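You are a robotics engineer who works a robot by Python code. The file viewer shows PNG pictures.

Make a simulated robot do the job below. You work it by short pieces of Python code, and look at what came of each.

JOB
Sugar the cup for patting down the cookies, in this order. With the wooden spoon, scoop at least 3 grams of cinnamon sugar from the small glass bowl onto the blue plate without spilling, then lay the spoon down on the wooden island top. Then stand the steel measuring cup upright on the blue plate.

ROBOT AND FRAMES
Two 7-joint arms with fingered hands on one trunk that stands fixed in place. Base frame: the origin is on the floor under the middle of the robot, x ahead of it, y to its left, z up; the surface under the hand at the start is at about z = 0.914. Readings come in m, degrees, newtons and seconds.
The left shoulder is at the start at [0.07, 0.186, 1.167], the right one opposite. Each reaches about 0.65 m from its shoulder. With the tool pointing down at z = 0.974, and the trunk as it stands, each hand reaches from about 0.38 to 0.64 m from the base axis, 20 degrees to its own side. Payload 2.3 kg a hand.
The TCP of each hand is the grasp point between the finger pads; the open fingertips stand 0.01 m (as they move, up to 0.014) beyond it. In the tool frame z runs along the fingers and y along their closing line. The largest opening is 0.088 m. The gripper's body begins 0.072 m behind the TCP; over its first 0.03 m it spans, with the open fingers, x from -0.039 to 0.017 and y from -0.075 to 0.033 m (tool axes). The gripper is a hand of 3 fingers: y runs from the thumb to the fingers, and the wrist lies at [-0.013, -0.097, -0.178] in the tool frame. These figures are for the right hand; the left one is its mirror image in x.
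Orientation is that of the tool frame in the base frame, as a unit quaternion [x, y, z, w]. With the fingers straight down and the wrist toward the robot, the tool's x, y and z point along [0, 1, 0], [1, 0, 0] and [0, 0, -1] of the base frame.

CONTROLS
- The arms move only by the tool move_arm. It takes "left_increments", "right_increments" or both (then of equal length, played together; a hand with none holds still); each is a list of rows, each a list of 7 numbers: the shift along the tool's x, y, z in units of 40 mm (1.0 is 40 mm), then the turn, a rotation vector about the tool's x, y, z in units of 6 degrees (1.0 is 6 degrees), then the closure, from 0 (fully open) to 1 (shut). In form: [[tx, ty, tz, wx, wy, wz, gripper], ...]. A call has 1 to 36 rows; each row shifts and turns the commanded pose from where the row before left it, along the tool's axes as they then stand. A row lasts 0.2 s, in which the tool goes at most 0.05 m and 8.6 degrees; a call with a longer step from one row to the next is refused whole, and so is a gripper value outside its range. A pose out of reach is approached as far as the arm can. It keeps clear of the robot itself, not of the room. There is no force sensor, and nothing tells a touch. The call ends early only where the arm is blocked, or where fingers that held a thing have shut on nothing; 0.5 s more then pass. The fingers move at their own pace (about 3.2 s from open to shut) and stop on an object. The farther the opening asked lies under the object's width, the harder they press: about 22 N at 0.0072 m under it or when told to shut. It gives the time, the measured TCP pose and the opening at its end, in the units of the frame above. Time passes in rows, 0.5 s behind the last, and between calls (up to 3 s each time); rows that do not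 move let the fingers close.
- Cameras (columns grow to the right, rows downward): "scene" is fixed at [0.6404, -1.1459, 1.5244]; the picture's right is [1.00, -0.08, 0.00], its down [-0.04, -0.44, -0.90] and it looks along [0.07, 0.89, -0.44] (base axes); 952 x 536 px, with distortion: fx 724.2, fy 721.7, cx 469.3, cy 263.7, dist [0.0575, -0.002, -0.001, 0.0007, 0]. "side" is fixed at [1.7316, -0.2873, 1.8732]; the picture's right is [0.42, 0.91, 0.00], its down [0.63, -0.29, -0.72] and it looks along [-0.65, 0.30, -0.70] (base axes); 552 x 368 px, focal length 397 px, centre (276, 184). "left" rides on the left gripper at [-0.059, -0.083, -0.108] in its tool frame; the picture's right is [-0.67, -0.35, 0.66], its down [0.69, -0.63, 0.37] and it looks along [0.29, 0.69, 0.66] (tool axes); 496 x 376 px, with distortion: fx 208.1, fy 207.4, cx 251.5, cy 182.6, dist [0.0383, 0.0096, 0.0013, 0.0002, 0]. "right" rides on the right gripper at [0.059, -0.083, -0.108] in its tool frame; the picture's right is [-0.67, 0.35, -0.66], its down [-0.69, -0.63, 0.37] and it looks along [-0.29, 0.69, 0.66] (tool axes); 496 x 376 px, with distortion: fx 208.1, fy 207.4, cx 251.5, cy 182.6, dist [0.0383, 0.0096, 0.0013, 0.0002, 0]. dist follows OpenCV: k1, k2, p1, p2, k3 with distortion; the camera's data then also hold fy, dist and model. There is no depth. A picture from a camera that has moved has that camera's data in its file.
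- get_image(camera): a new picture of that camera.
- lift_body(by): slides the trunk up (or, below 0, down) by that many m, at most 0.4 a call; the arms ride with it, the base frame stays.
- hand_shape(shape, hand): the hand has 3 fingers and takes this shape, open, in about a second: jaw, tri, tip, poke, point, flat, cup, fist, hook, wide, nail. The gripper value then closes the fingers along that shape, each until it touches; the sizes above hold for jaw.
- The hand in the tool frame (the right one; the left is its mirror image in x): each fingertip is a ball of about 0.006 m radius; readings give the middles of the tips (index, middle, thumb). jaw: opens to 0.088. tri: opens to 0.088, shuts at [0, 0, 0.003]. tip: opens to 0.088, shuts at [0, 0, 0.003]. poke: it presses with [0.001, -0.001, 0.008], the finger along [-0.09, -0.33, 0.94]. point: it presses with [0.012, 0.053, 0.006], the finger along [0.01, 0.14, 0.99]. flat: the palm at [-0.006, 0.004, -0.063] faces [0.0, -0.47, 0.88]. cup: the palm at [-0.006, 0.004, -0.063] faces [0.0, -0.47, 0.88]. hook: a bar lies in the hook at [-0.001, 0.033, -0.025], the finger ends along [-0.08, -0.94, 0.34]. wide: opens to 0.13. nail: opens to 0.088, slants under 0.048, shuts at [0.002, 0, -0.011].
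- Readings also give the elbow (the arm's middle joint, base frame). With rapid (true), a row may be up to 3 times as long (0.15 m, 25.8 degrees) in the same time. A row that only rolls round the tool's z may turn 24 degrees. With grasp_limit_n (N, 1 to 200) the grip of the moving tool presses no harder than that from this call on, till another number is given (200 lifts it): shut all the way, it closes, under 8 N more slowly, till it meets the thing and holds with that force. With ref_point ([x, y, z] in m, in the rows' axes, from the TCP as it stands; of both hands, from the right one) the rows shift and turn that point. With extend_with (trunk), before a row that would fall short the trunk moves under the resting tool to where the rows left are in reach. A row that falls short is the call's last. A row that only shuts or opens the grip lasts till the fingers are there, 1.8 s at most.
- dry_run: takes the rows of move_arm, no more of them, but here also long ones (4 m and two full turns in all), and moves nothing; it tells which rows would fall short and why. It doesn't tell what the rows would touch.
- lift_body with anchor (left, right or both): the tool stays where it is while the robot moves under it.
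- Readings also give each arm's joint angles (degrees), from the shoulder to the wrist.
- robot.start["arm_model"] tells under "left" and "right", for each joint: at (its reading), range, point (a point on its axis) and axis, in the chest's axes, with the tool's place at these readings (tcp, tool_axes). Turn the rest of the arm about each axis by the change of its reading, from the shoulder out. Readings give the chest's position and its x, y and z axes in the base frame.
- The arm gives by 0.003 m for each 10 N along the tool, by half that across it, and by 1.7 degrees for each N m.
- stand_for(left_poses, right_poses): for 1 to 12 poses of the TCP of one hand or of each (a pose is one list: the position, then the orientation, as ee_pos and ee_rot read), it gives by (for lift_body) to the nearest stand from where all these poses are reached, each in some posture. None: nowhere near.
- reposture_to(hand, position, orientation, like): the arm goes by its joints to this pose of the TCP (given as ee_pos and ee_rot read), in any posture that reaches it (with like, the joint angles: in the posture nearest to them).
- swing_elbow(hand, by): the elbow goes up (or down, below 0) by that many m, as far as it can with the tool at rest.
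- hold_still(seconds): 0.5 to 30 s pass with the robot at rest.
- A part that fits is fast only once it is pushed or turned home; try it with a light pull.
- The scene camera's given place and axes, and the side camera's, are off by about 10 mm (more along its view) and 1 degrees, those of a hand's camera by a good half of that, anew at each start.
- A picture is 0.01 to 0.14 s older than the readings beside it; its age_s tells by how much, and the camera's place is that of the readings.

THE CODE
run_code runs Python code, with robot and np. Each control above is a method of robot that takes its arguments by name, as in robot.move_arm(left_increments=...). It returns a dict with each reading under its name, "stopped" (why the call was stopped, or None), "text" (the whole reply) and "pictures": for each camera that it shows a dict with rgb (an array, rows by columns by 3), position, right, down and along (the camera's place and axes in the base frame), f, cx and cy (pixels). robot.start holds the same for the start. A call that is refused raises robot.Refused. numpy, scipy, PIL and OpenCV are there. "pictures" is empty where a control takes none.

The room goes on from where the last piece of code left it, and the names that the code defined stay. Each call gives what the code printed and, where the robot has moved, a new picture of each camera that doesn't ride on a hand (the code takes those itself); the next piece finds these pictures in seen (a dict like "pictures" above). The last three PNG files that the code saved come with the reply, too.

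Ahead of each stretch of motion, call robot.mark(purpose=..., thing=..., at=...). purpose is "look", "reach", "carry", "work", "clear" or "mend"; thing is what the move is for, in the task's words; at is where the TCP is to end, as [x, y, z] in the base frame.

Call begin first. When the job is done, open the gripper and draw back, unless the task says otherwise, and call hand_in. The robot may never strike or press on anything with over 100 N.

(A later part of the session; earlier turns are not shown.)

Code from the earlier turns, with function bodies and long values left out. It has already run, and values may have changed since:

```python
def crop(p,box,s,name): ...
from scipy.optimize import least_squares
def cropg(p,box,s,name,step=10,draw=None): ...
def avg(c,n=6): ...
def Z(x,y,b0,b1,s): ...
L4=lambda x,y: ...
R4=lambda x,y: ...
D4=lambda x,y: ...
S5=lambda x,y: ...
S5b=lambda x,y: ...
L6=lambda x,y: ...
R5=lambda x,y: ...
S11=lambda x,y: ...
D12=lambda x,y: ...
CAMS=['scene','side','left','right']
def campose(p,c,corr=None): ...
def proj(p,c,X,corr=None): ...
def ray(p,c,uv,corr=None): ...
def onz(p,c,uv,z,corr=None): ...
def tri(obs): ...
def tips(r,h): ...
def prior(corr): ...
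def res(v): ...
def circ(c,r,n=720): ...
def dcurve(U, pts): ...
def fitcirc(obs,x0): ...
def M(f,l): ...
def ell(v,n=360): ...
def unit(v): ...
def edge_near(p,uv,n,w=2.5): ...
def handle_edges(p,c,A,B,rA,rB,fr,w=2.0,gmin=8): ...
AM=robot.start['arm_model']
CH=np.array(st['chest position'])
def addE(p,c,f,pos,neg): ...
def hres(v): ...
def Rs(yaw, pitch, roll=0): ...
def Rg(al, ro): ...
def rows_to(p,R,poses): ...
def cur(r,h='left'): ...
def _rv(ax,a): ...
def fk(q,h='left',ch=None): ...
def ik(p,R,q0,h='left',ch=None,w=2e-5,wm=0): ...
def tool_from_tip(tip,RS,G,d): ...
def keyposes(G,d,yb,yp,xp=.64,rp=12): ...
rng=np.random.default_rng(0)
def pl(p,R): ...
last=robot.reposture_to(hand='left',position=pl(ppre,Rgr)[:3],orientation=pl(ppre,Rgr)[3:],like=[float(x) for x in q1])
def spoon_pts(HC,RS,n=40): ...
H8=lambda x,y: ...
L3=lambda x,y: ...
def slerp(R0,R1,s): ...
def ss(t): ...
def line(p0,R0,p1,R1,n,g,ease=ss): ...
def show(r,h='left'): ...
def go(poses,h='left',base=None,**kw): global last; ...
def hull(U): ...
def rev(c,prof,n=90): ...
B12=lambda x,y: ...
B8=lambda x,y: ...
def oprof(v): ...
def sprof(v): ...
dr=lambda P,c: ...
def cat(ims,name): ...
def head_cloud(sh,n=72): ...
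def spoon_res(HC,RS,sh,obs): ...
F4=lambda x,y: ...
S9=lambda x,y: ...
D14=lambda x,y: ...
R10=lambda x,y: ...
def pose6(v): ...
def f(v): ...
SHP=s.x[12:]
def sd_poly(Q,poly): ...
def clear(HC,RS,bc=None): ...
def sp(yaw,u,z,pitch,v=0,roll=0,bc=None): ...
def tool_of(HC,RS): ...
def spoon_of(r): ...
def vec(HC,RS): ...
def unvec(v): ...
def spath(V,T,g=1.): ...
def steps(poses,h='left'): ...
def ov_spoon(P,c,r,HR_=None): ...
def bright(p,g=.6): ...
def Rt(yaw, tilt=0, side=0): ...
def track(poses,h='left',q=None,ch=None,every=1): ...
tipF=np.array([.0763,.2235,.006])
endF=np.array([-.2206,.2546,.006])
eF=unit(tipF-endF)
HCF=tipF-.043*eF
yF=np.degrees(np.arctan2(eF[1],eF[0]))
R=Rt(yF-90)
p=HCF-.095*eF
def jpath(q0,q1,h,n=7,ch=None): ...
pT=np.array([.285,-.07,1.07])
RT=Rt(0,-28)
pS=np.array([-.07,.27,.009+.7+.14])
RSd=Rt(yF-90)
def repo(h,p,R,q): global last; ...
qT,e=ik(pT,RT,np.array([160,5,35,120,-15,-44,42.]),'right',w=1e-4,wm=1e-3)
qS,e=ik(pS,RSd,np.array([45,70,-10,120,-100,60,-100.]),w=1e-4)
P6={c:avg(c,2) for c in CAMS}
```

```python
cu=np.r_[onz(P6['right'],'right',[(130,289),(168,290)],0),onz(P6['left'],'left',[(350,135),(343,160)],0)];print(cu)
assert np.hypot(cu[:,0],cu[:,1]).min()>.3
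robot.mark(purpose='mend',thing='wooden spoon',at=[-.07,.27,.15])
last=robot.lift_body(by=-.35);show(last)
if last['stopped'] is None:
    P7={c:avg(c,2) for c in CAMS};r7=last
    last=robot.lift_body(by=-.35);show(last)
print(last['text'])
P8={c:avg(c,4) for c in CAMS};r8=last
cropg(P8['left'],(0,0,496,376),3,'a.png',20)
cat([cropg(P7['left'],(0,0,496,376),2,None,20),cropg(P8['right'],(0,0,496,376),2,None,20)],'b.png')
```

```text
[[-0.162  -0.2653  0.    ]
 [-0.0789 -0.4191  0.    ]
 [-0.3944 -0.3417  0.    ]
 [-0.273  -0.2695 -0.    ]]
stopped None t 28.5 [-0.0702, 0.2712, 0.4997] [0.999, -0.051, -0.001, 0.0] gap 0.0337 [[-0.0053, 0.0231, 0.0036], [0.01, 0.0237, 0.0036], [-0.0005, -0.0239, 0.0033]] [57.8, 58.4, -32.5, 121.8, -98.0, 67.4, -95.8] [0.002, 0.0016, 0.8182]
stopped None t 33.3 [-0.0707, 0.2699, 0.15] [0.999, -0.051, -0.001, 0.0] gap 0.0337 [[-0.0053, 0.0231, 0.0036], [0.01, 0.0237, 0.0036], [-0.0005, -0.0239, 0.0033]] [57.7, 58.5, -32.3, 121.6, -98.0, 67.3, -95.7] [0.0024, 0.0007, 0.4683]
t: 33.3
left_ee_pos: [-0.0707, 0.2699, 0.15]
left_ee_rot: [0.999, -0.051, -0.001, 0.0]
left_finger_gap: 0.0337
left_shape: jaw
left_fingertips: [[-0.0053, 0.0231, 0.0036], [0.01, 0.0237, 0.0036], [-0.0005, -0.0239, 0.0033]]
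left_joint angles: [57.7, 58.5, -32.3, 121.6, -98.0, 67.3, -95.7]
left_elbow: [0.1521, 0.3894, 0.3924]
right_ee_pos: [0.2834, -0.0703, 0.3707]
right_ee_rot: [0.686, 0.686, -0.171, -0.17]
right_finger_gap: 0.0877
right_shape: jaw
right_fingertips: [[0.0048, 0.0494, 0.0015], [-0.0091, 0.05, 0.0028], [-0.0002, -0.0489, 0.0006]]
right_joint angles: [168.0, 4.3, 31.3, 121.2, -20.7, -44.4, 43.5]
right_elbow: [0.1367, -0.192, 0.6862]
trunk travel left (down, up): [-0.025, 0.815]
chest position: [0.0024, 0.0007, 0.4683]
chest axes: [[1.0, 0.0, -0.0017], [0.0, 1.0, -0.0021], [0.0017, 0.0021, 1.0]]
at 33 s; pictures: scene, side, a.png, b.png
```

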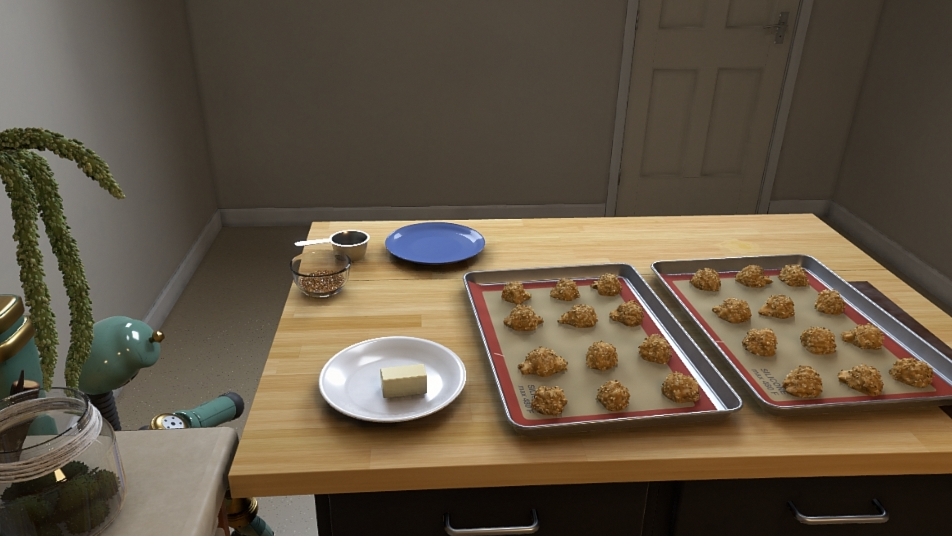

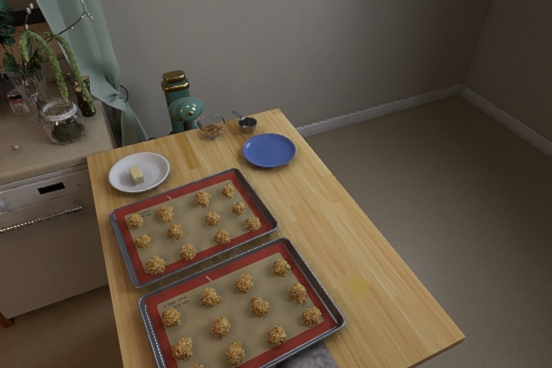

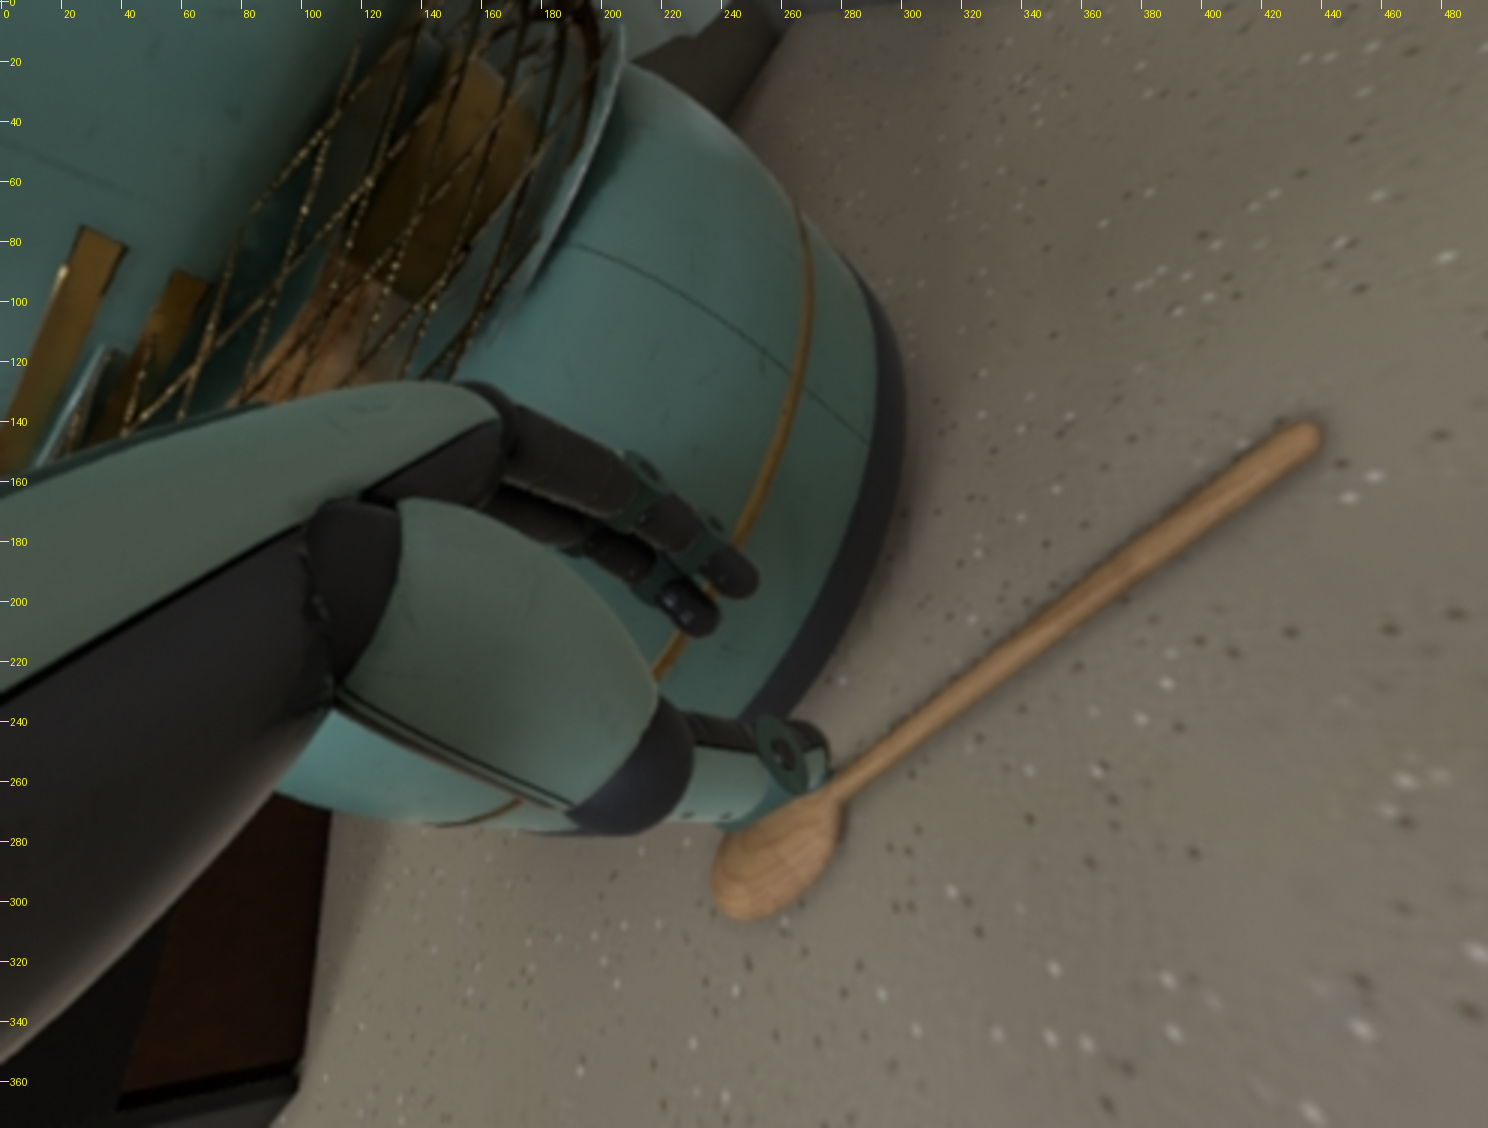

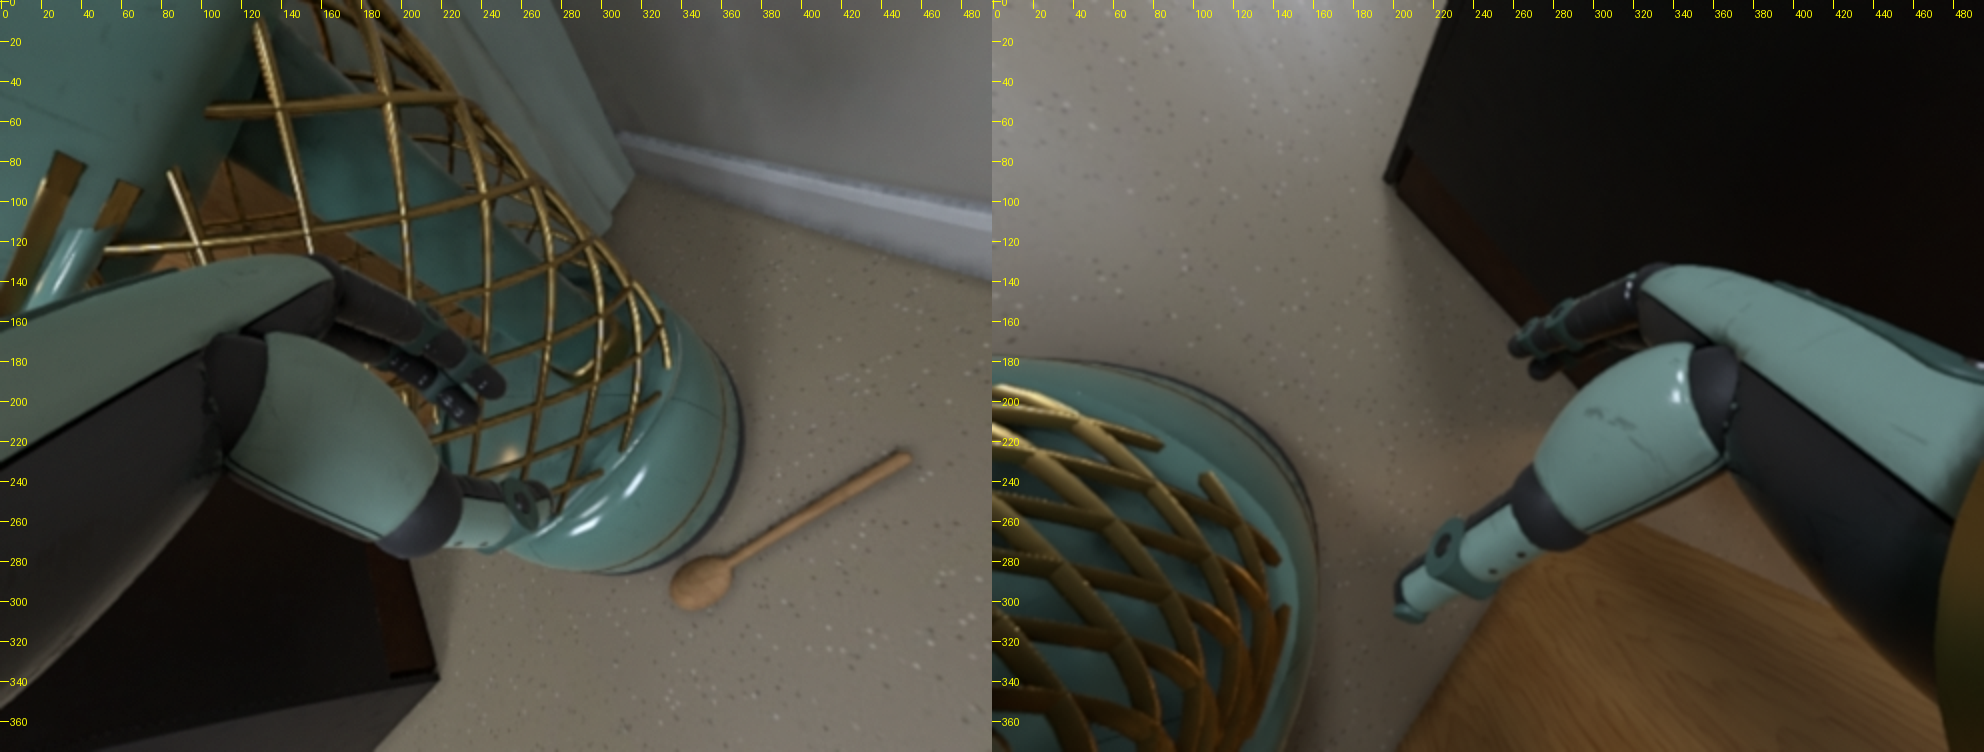

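```python
P8['left']=avg('left',12)
cropg(bright(P8['left'],.75),(225,125,455,320),6,'a.png',10)
def enh(p,box):
    a=p['rgb'].astype(float);c=a[box[1]:box[3],box[0]:box[2]];lo,hi=np.percentile(c,1),np.percentile(c,99.8);return np.clip((a-lo)/(hi-lo)*255,0,255).astype(np.uint8)
cat([cropg(enh(P8['left'],(228,255,292,315)),(228,255,292,315),14,None,10),cropg(enh(P7['left'],(325,268,375,312)),(325,268,375,312),16,None,10)],'b.png')
pp=P8['left']
endF=onz(pp,'left',L3(1318,432),.0064)[0];neckF=onz(pp,'left',L3(838,787),.0055)[0];eF=unit(neckF-endF);print(endF,neckF,np.linalg.norm(endF-neckF))
HCF=endF+.2575*eF;yF=np.degrees(np.arctan2(eF[1],eF[0]));print(HCF,yF)
for dd in(.08,.09,.10,.11,.12,.13):
    R=Rt(yF-90);p=HCF-dd*eF;p[2]=.009
    print(dd,p,robot.dry_run(left_increments=rows_to(*cur(last),[(p+[0,0,.04],R,.72),(p,R,.72)]))['text'].split('\n')[0])
```

```text
[-0.2192  0.2588  0.0064] [-0.0061  0.2282  0.0055] 0.2152895522019713
[0.0357 0.2222 0.0053] -8.173288176728299
0.08 [-0.0435  0.2335  0.009 ] left hand would fall short: row 1, 2 (row 1: the arm would meet the robot's body; short by 0.052 m and 1.0 degrees; no clear posture reaches the last pose from here; with extend_with the robot looks for a place from which the rows are in reach)
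0.09 [-0.0534  0.235   0.009 ] left hand would fall short: row 1, 2 (row 1: the arm would meet the robot's body; short by 0.044 m and 1.0 degrees; no clear posture reaches the last pose from here; with extend_with the robot looks for a place from which the rows are in reach)
0.1 [-0.0633  0.2364  0.009 ] left hand would fall short: row 1, 2 (row 1: the arm would meet the robot's body; short by 0.036 m and 1.0 degrees; no clear posture reaches the last pose from here; with extend_with the robot looks for a place from which the rows are in reach)
0.11 [-0.0732  0.2378  0.009 ] left hand would fall short: row 1, 2 (row 1: the arm would meet the robot's body; short by 0.024 m and 1.0 degrees; no clear posture reaches the last pose from here; it does with the tool turned by [-12.0, -9.0, 0.0] degrees about the base axes; with extend_with the robot looks for a place from which the rows are in reach)
0.12 [-0.0831  0.2392  0.009 ] left hand would fall short: row 1, 2 (row 1: the arm would meet the robot's body; short by 0.009 m and 0.0 degrees; no clear posture reaches the last pose from here; it does with the tool turned by [-2.0, -15.0, 0.0] degrees about the base axes; with extend_with the robot looks for a place from which the rows are in reach)
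0.13 [-0.093   0.2406  0.009 ] every row is in reach
at 33 s; pictures: scene, side, a.png, b.png
```

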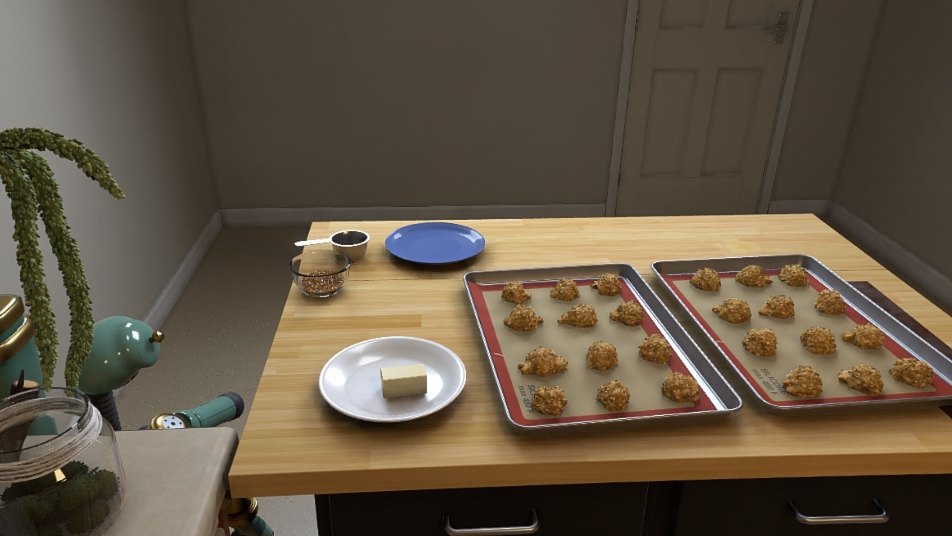

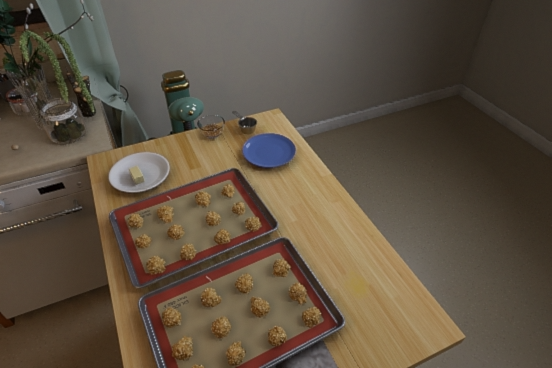

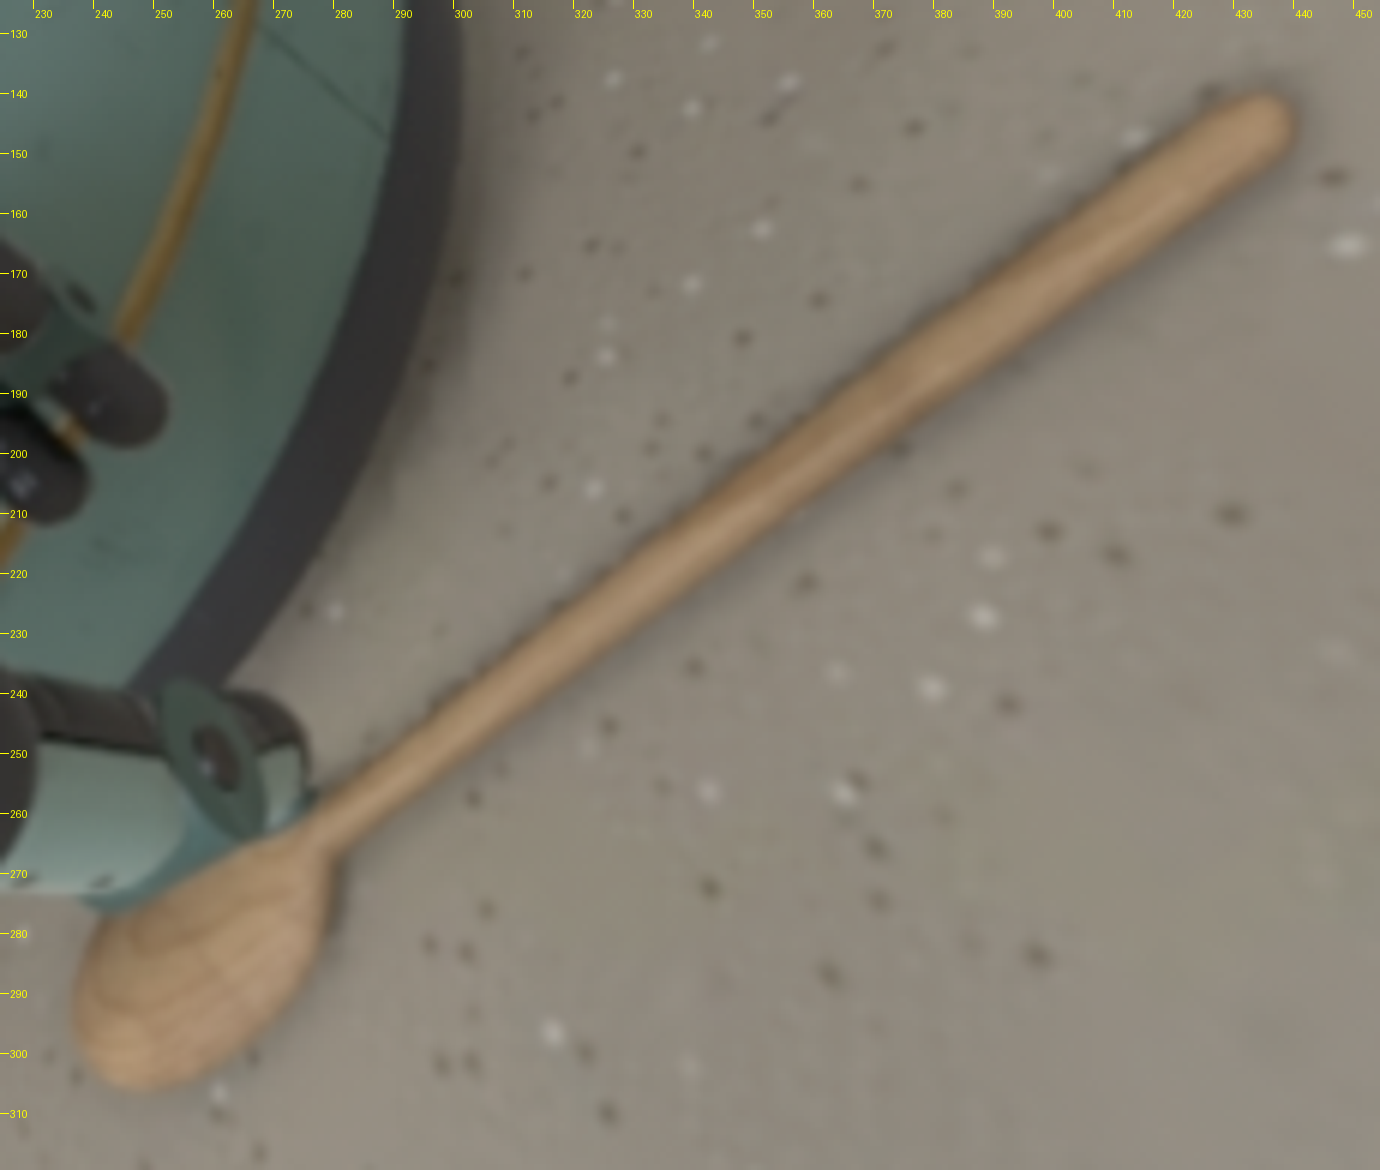

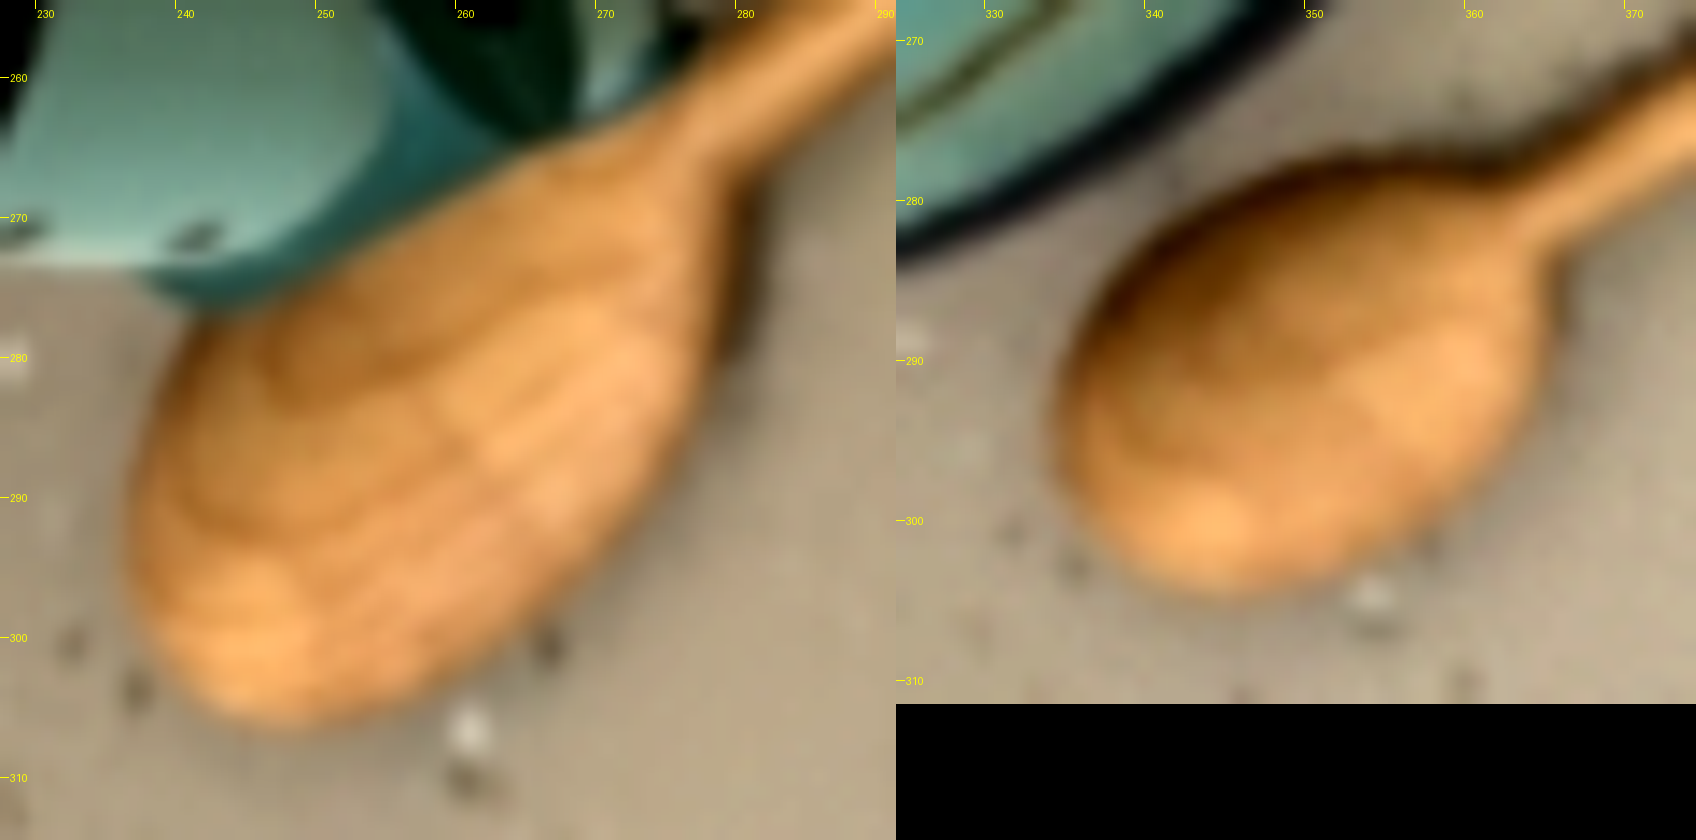

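```python
RF=Rt(yF-90);pF=HCF-.13*eF;pF[2]=.009
robot.mark(purpose='mend',thing='wooden spoon',at=[float(x) for x in pF])
p,R=cur(last)
go(line(p,R,pF+[0,0.001,.02],RF,10,.74))
P9={'left':avg('left',8)};r9=last
RSF=Rs(yF,0.3,180)
cropg(bright(P9['left'],.75),(0,0,496,376),3,'a.png',20,draw=ov_spoon(P9,'left',r9,(HCF,RSF))+[(proj(P9['left'],'left',tips(last,'left')),(255,255,0))])
cropg(bright(P9['left'],.6),(200,160,320,280),10,'b.png',10,draw=[(proj(P9['left'],'left',tips(last,'left')),(255,255,0))])
for dd in(.09,.10,.11,.12,.125,.13):
    p=HCF-dd*eF;p[2]=.009
    print(dd,p,robot.dry_run(left_increments=rows_to(*cur(last),[(p,RF,.74)]))['text'].split('\n')[0][:120])
```

```text
stopped None t 36.5 [-0.0928, 0.2413, 0.0277] [0.997, -0.071, 0.0, 0.003] gap 0.0223 [[-0.0053, 0.0179, 0.003], [0.0091, 0.018, 0.0033], [-0.0001, -0.0177, 0.0026]] [24.0, 48.8, 9.7, 94.7, -86.5, 56.9, -86.8] [0.0022, 0.0006, 0.4683]
err mm [ 0.1753 -0.3438 -1.3   ] deg [-0.3431  0.0245 -0.0266]
0.09 [-0.0534  0.235   0.009 ] left hand would fall short: row 1 (row 1: the arm would meet the robot's body; short by 0.027 m and 0.0 degrees; no clea
0.1 [-0.0633  0.2364  0.009 ] left hand would fall short: row 1 (row 1: the arm would meet the robot's body; short by 0.017 m and 0.0 degrees; no clea
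0.11 [-0.0732  0.2378  0.009 ] left hand would fall short: row 1 (row 1: the arm would meet the robot's body; short by 0.007 m and 0.0 degrees; no clea
0.12 [-0.0831  0.2392  0.009 ] every row is in reach
0.125 [-0.088   0.2399  0.009 ] every row is in reach
0.13 [-0.093   0.2406  0.009 ] every row is in reach
at 37 s; pictures: scene, side, a.png, b.png
```

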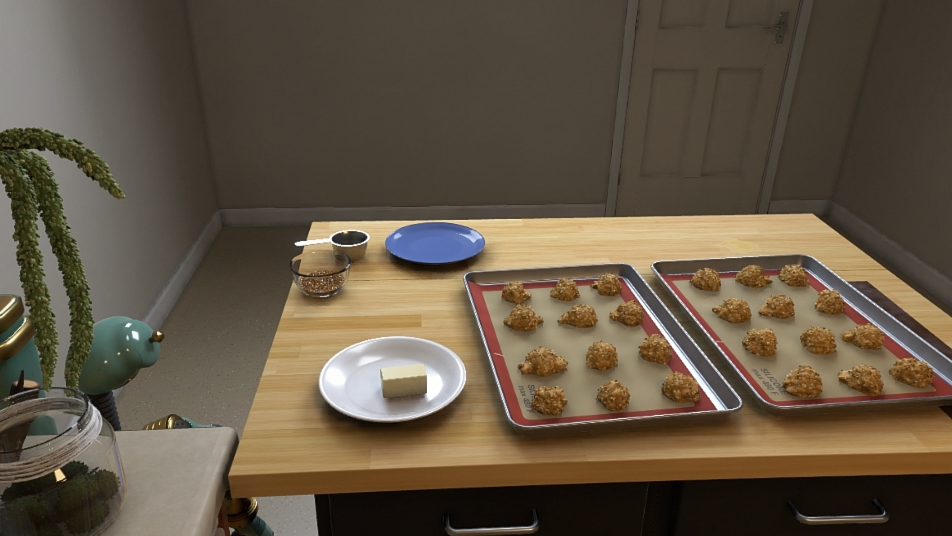

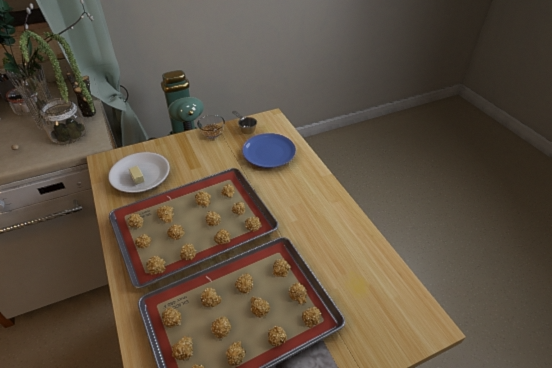

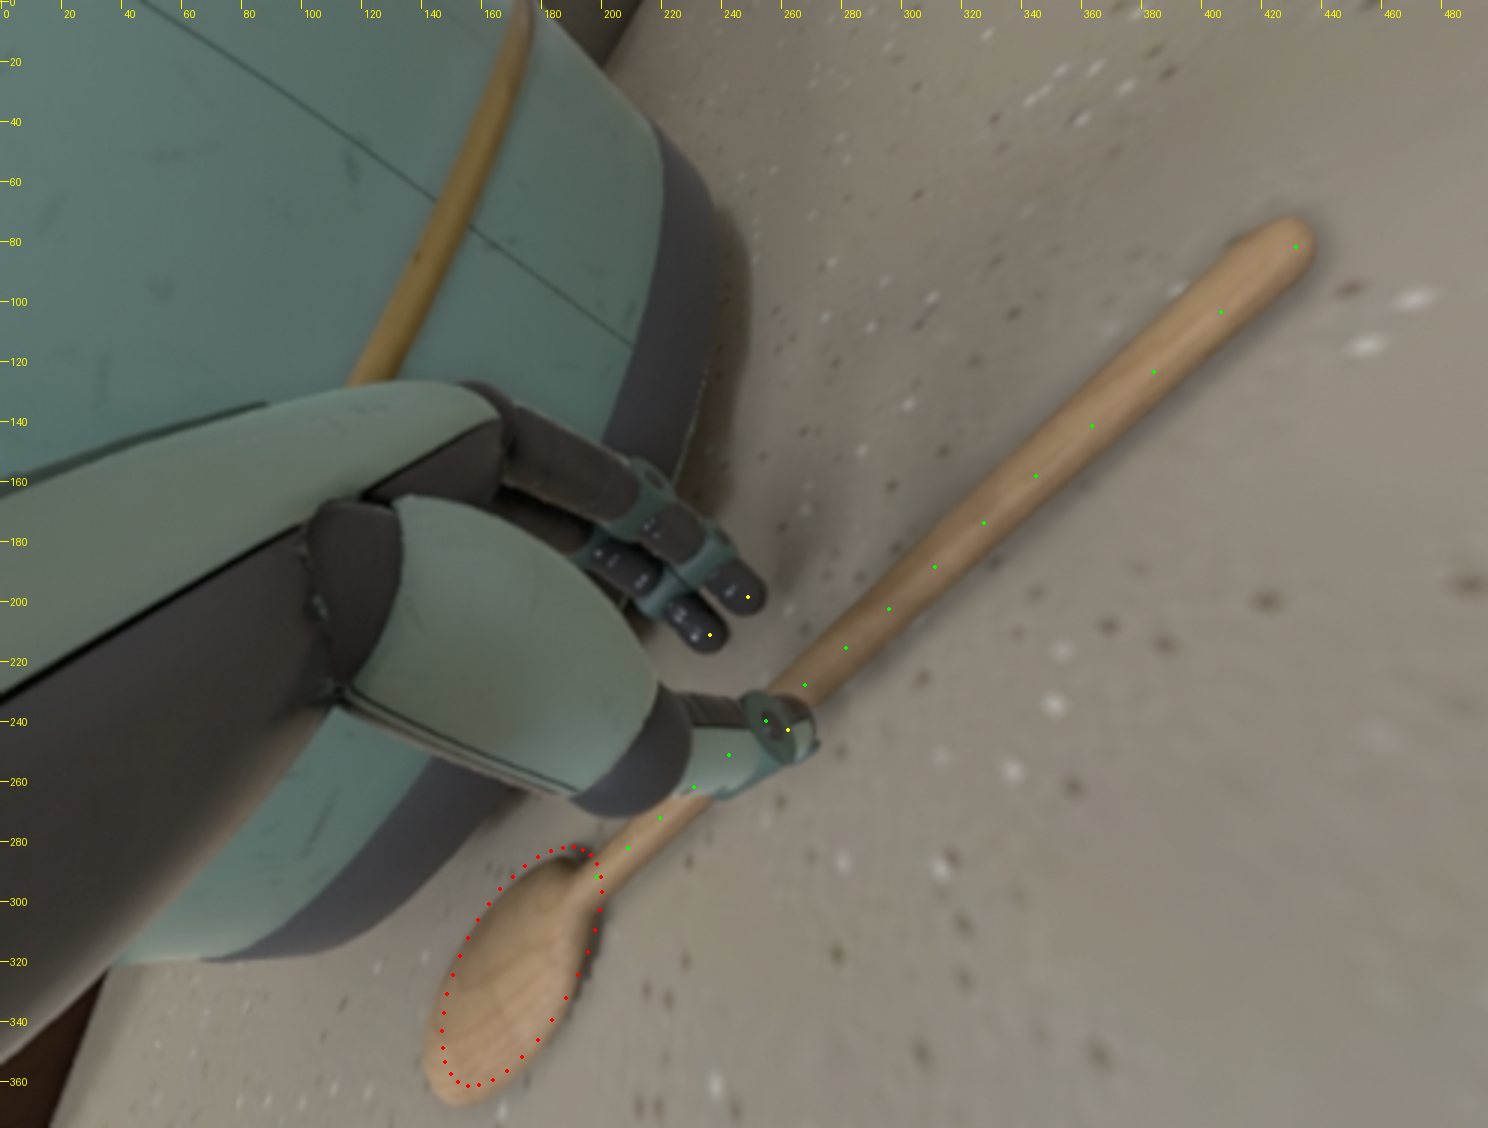

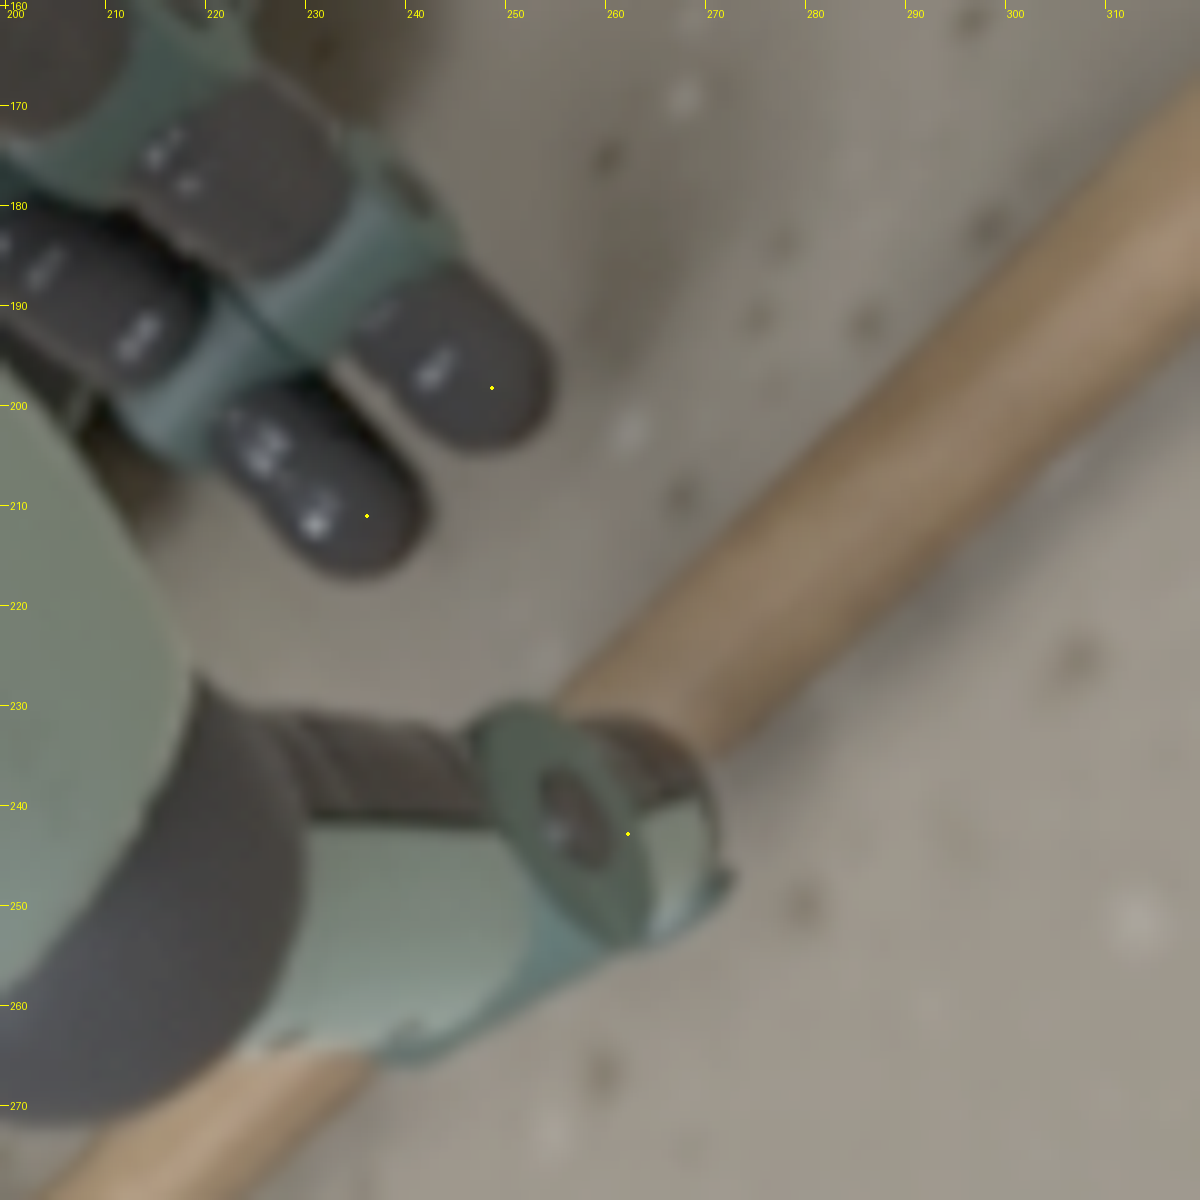

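```python
F6=lambda x,y:Z(x,y,225,125,6);F10=lambda x,y:Z(x,y,200,160,10)
obsF=[('handle',P8['left'],'left',M(F6,[(350,778),(500,667),(650,548),(800,425),(950,310),(1100,192),(1200,117),(400,815),(550,703),(700,590),(850,470),(1000,355),(1150,245),(1250,175)])),
('head',P8['left'],'left',M(F6,[(85,945),(72,1000),(88,1060),(145,1092),(220,1070),(280,1010),(320,935)])),
('handle',P9['left'],'left',np.r_[M(F10,[(600,652),(750,505),(900,362),(1050,222),(1180,95),(780,700),(900,585),(1050,447),(1180,325),(70,1175),(250,1185),(350,1095)]),M(L3,[(1050,430),(1150,330),(1100,455),(1250,325)])]),
('head',P9['left'],'left',M(L3,[(560,857),(520,877),(470,935),(437,1000),(424,1060),(433,1092),(462,1106),(510,1082),(555,1025),(585,965)]))]
f=lambda v:np.r_[spoon_res(*pose6(v),SHP,obsF),(v[5]-180)/3]
s=least_squares(f,np.r_[HCF,yF+360,.3,180],x_scale=[.001]*3+[1]*3,loss='soft_l1');print(s.x,np.sqrt(np.mean(s.fun**2)));fF=s.x
HCF2,RSF2=pose6(fF)
for dd in(.12,.125,.13,.2575): print(dd,HCF2-dd*RSF2[:,0])
for a,b in[((1349,245),(1366,345)),((1334,177),(1348,289)),((1231,514),(1267,601)),((983,616),(1054,703)),((932,688),(1012,770)),((762,229),(908,404)),((843,793),(941,870)),((695,667),(841,752))]:
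    print(tri([(P8['left'],'left',F6(*a)),(P9['left'],'left',L3(*b))]))
cropg(bright(P9['left'],.75),(100,40,496,376),3,'a.png',20,draw=ov_spoon(P9,'left',r9,(HCF2,RSF2)))
```

```text
[  0.0348   0.2264   0.0088 353.1807  -0.5736 180.7622] 0.7326758570923471
0.12 [-0.0843  0.2407  0.0076]
0.125 [-0.0893  0.2413  0.0075]
0.13 [-0.0942  0.2419  0.0075]
0.2575 [-0.2208  0.257   0.0062]
(array([-0.2038,  0.2802,  0.0083]), array([ 1.0168,  0.1956, -0.5376, -0.0863]))
(array([-0.2124,  0.2715,  0.0079]), array([ 0.8686,  0.11  , -0.47  , -0.0464]))
(array([-0.1654,  0.2923, -0.008 ]), array([ 1.0677, -0.7085, -0.5814,  0.4127]))
(array([-0.1283,  0.2811, -0.004 ]), array([-0.0158, -0.215 ,  0.0125,  0.1216]))
(array([-0.1134,  0.2847, -0.0022]), array([ 0.0113,  0.0418, -0.0072, -0.0232]))
(array([-0.163 ,  0.2035,  0.0036]), array([ 0.3085, -0.4373, -0.1978,  0.2917]))
(array([-0.0898,  0.2885, -0.0004]), array([ 0.2642,  0.5658, -0.1624, -0.307 ]))
(array([-0.0875,  0.2569,  0.0011]), array([ 0.0094,  0.0711, -0.0071, -0.0425]))
at 37 s; pictures: a.png
```

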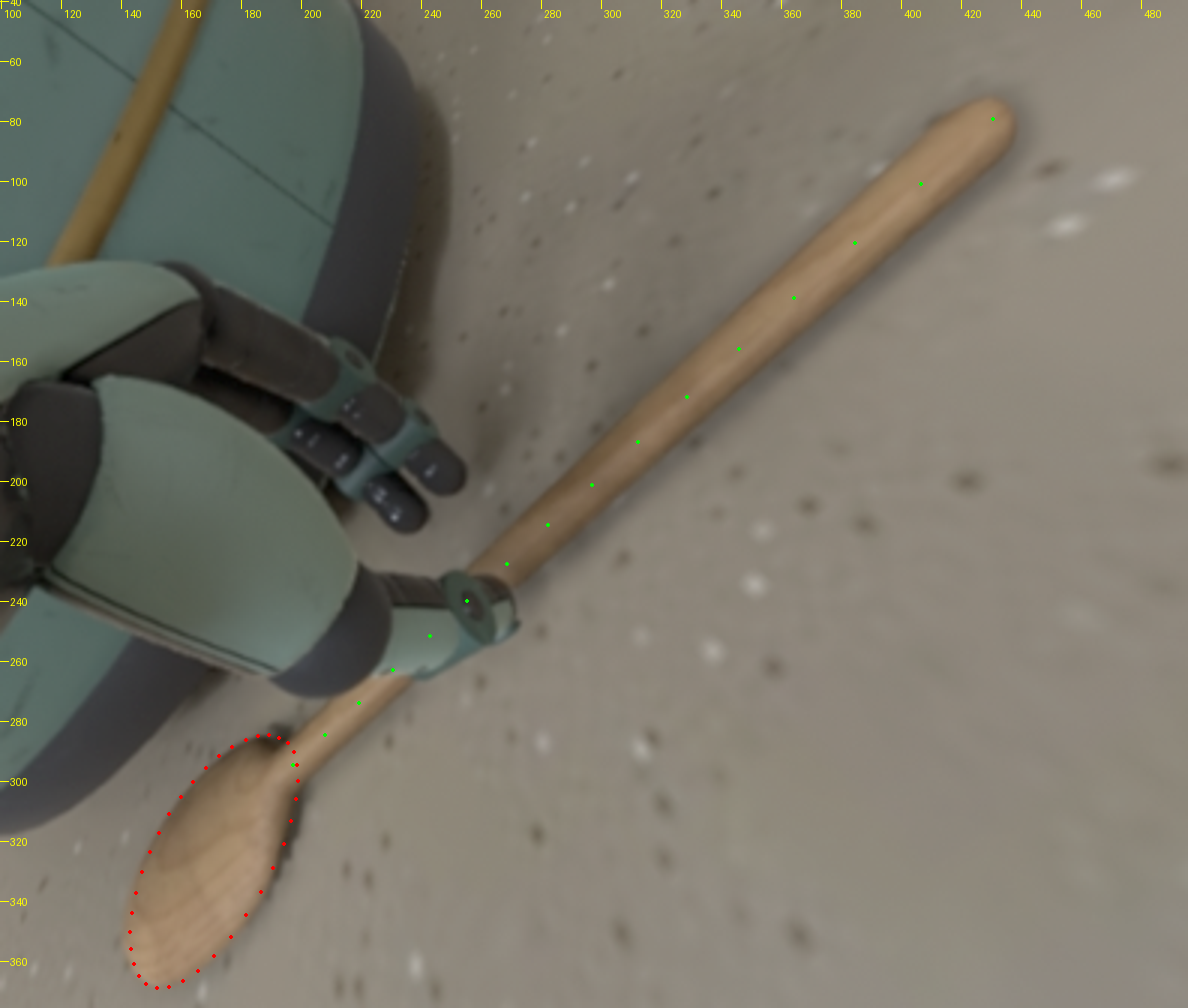

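```python
RF=Rt(-97.2);pF=np.array([-.0845,.2402,.0093])
robot.mark(purpose='mend',thing='wooden spoon',at=[float(x) for x in pF])
p,R=cur(last)
go(line(p,R,pF,RF,5,.74))
P10={'left':avg('left',6)};r10=last;print(tips(last,'left'))
p,R=cur(last)
go([(p,R,1.)]*3,grasp_limit_n=7)
P11={'left':avg('left',6)};r11=last;print(tips(last,'left'))
cropg(bright(P11['left'],.75),(0,0,496,376),3,'a.png',20,draw=ov_spoon(P11,'left',r11,(HCF2,RSF2))+[(proj(P11['left'],'left',tips(last,'left')),(255,255,0))])
cat([cropg(bright(P['left'],.6),(200,160,300,270),8,None,10,draw=[(proj(P['left'],'left',tips(r,'left')),(255,255,0))]) for P,r in((P10,r10),(P11,r11))],'b.png')
```

```text
stopped None t 37.8 [-0.0843, 0.2393, 0.0106] [0.998, -0.066, -0.001, -0.001] gap 0.0223 [[-0.0053, 0.0179, 0.003], [0.0091, 0.018, 0.0033], [-0.0001, -0.0177, 0.0026]] [23.8, 46.3, 11.0, 91.1, -85.5, 55.7, -82.9] [0.0023, 0.0004, 0.4683]
err mm [ 0.2 -0.9  1.3] deg [ 0.1072 -0.1215  0.3672]
[[-0.0919  0.2223  0.0076]
 [-0.0777  0.2203  0.0072]
 [-0.0821  0.2569  0.008 ]]
stopped None t 39.3 [-0.0842, 0.2392, 0.0107] [0.998, -0.066, -0.001, 0.0] gap 0.0077 [[-0.0047, 0.0093, 0.0035], [0.0093, 0.0105, 0.0035], [-0.0001, -0.01, 0.0018]] [23.9, 46.3, 11.0, 91.1, -85.5, 55.7, -82.9] [0.0023, 0.0004, 0.4683]
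err mm [ 0.1 -0.1  0.1] deg [-0.1143  0.0076  0.0001]
[[-0.0901  0.2306  0.0072]
 [-0.0764  0.2276  0.0072]
 [-0.083   0.2491  0.0089]]
at 39 s; pictures: scene, side, a.png, b.png
```

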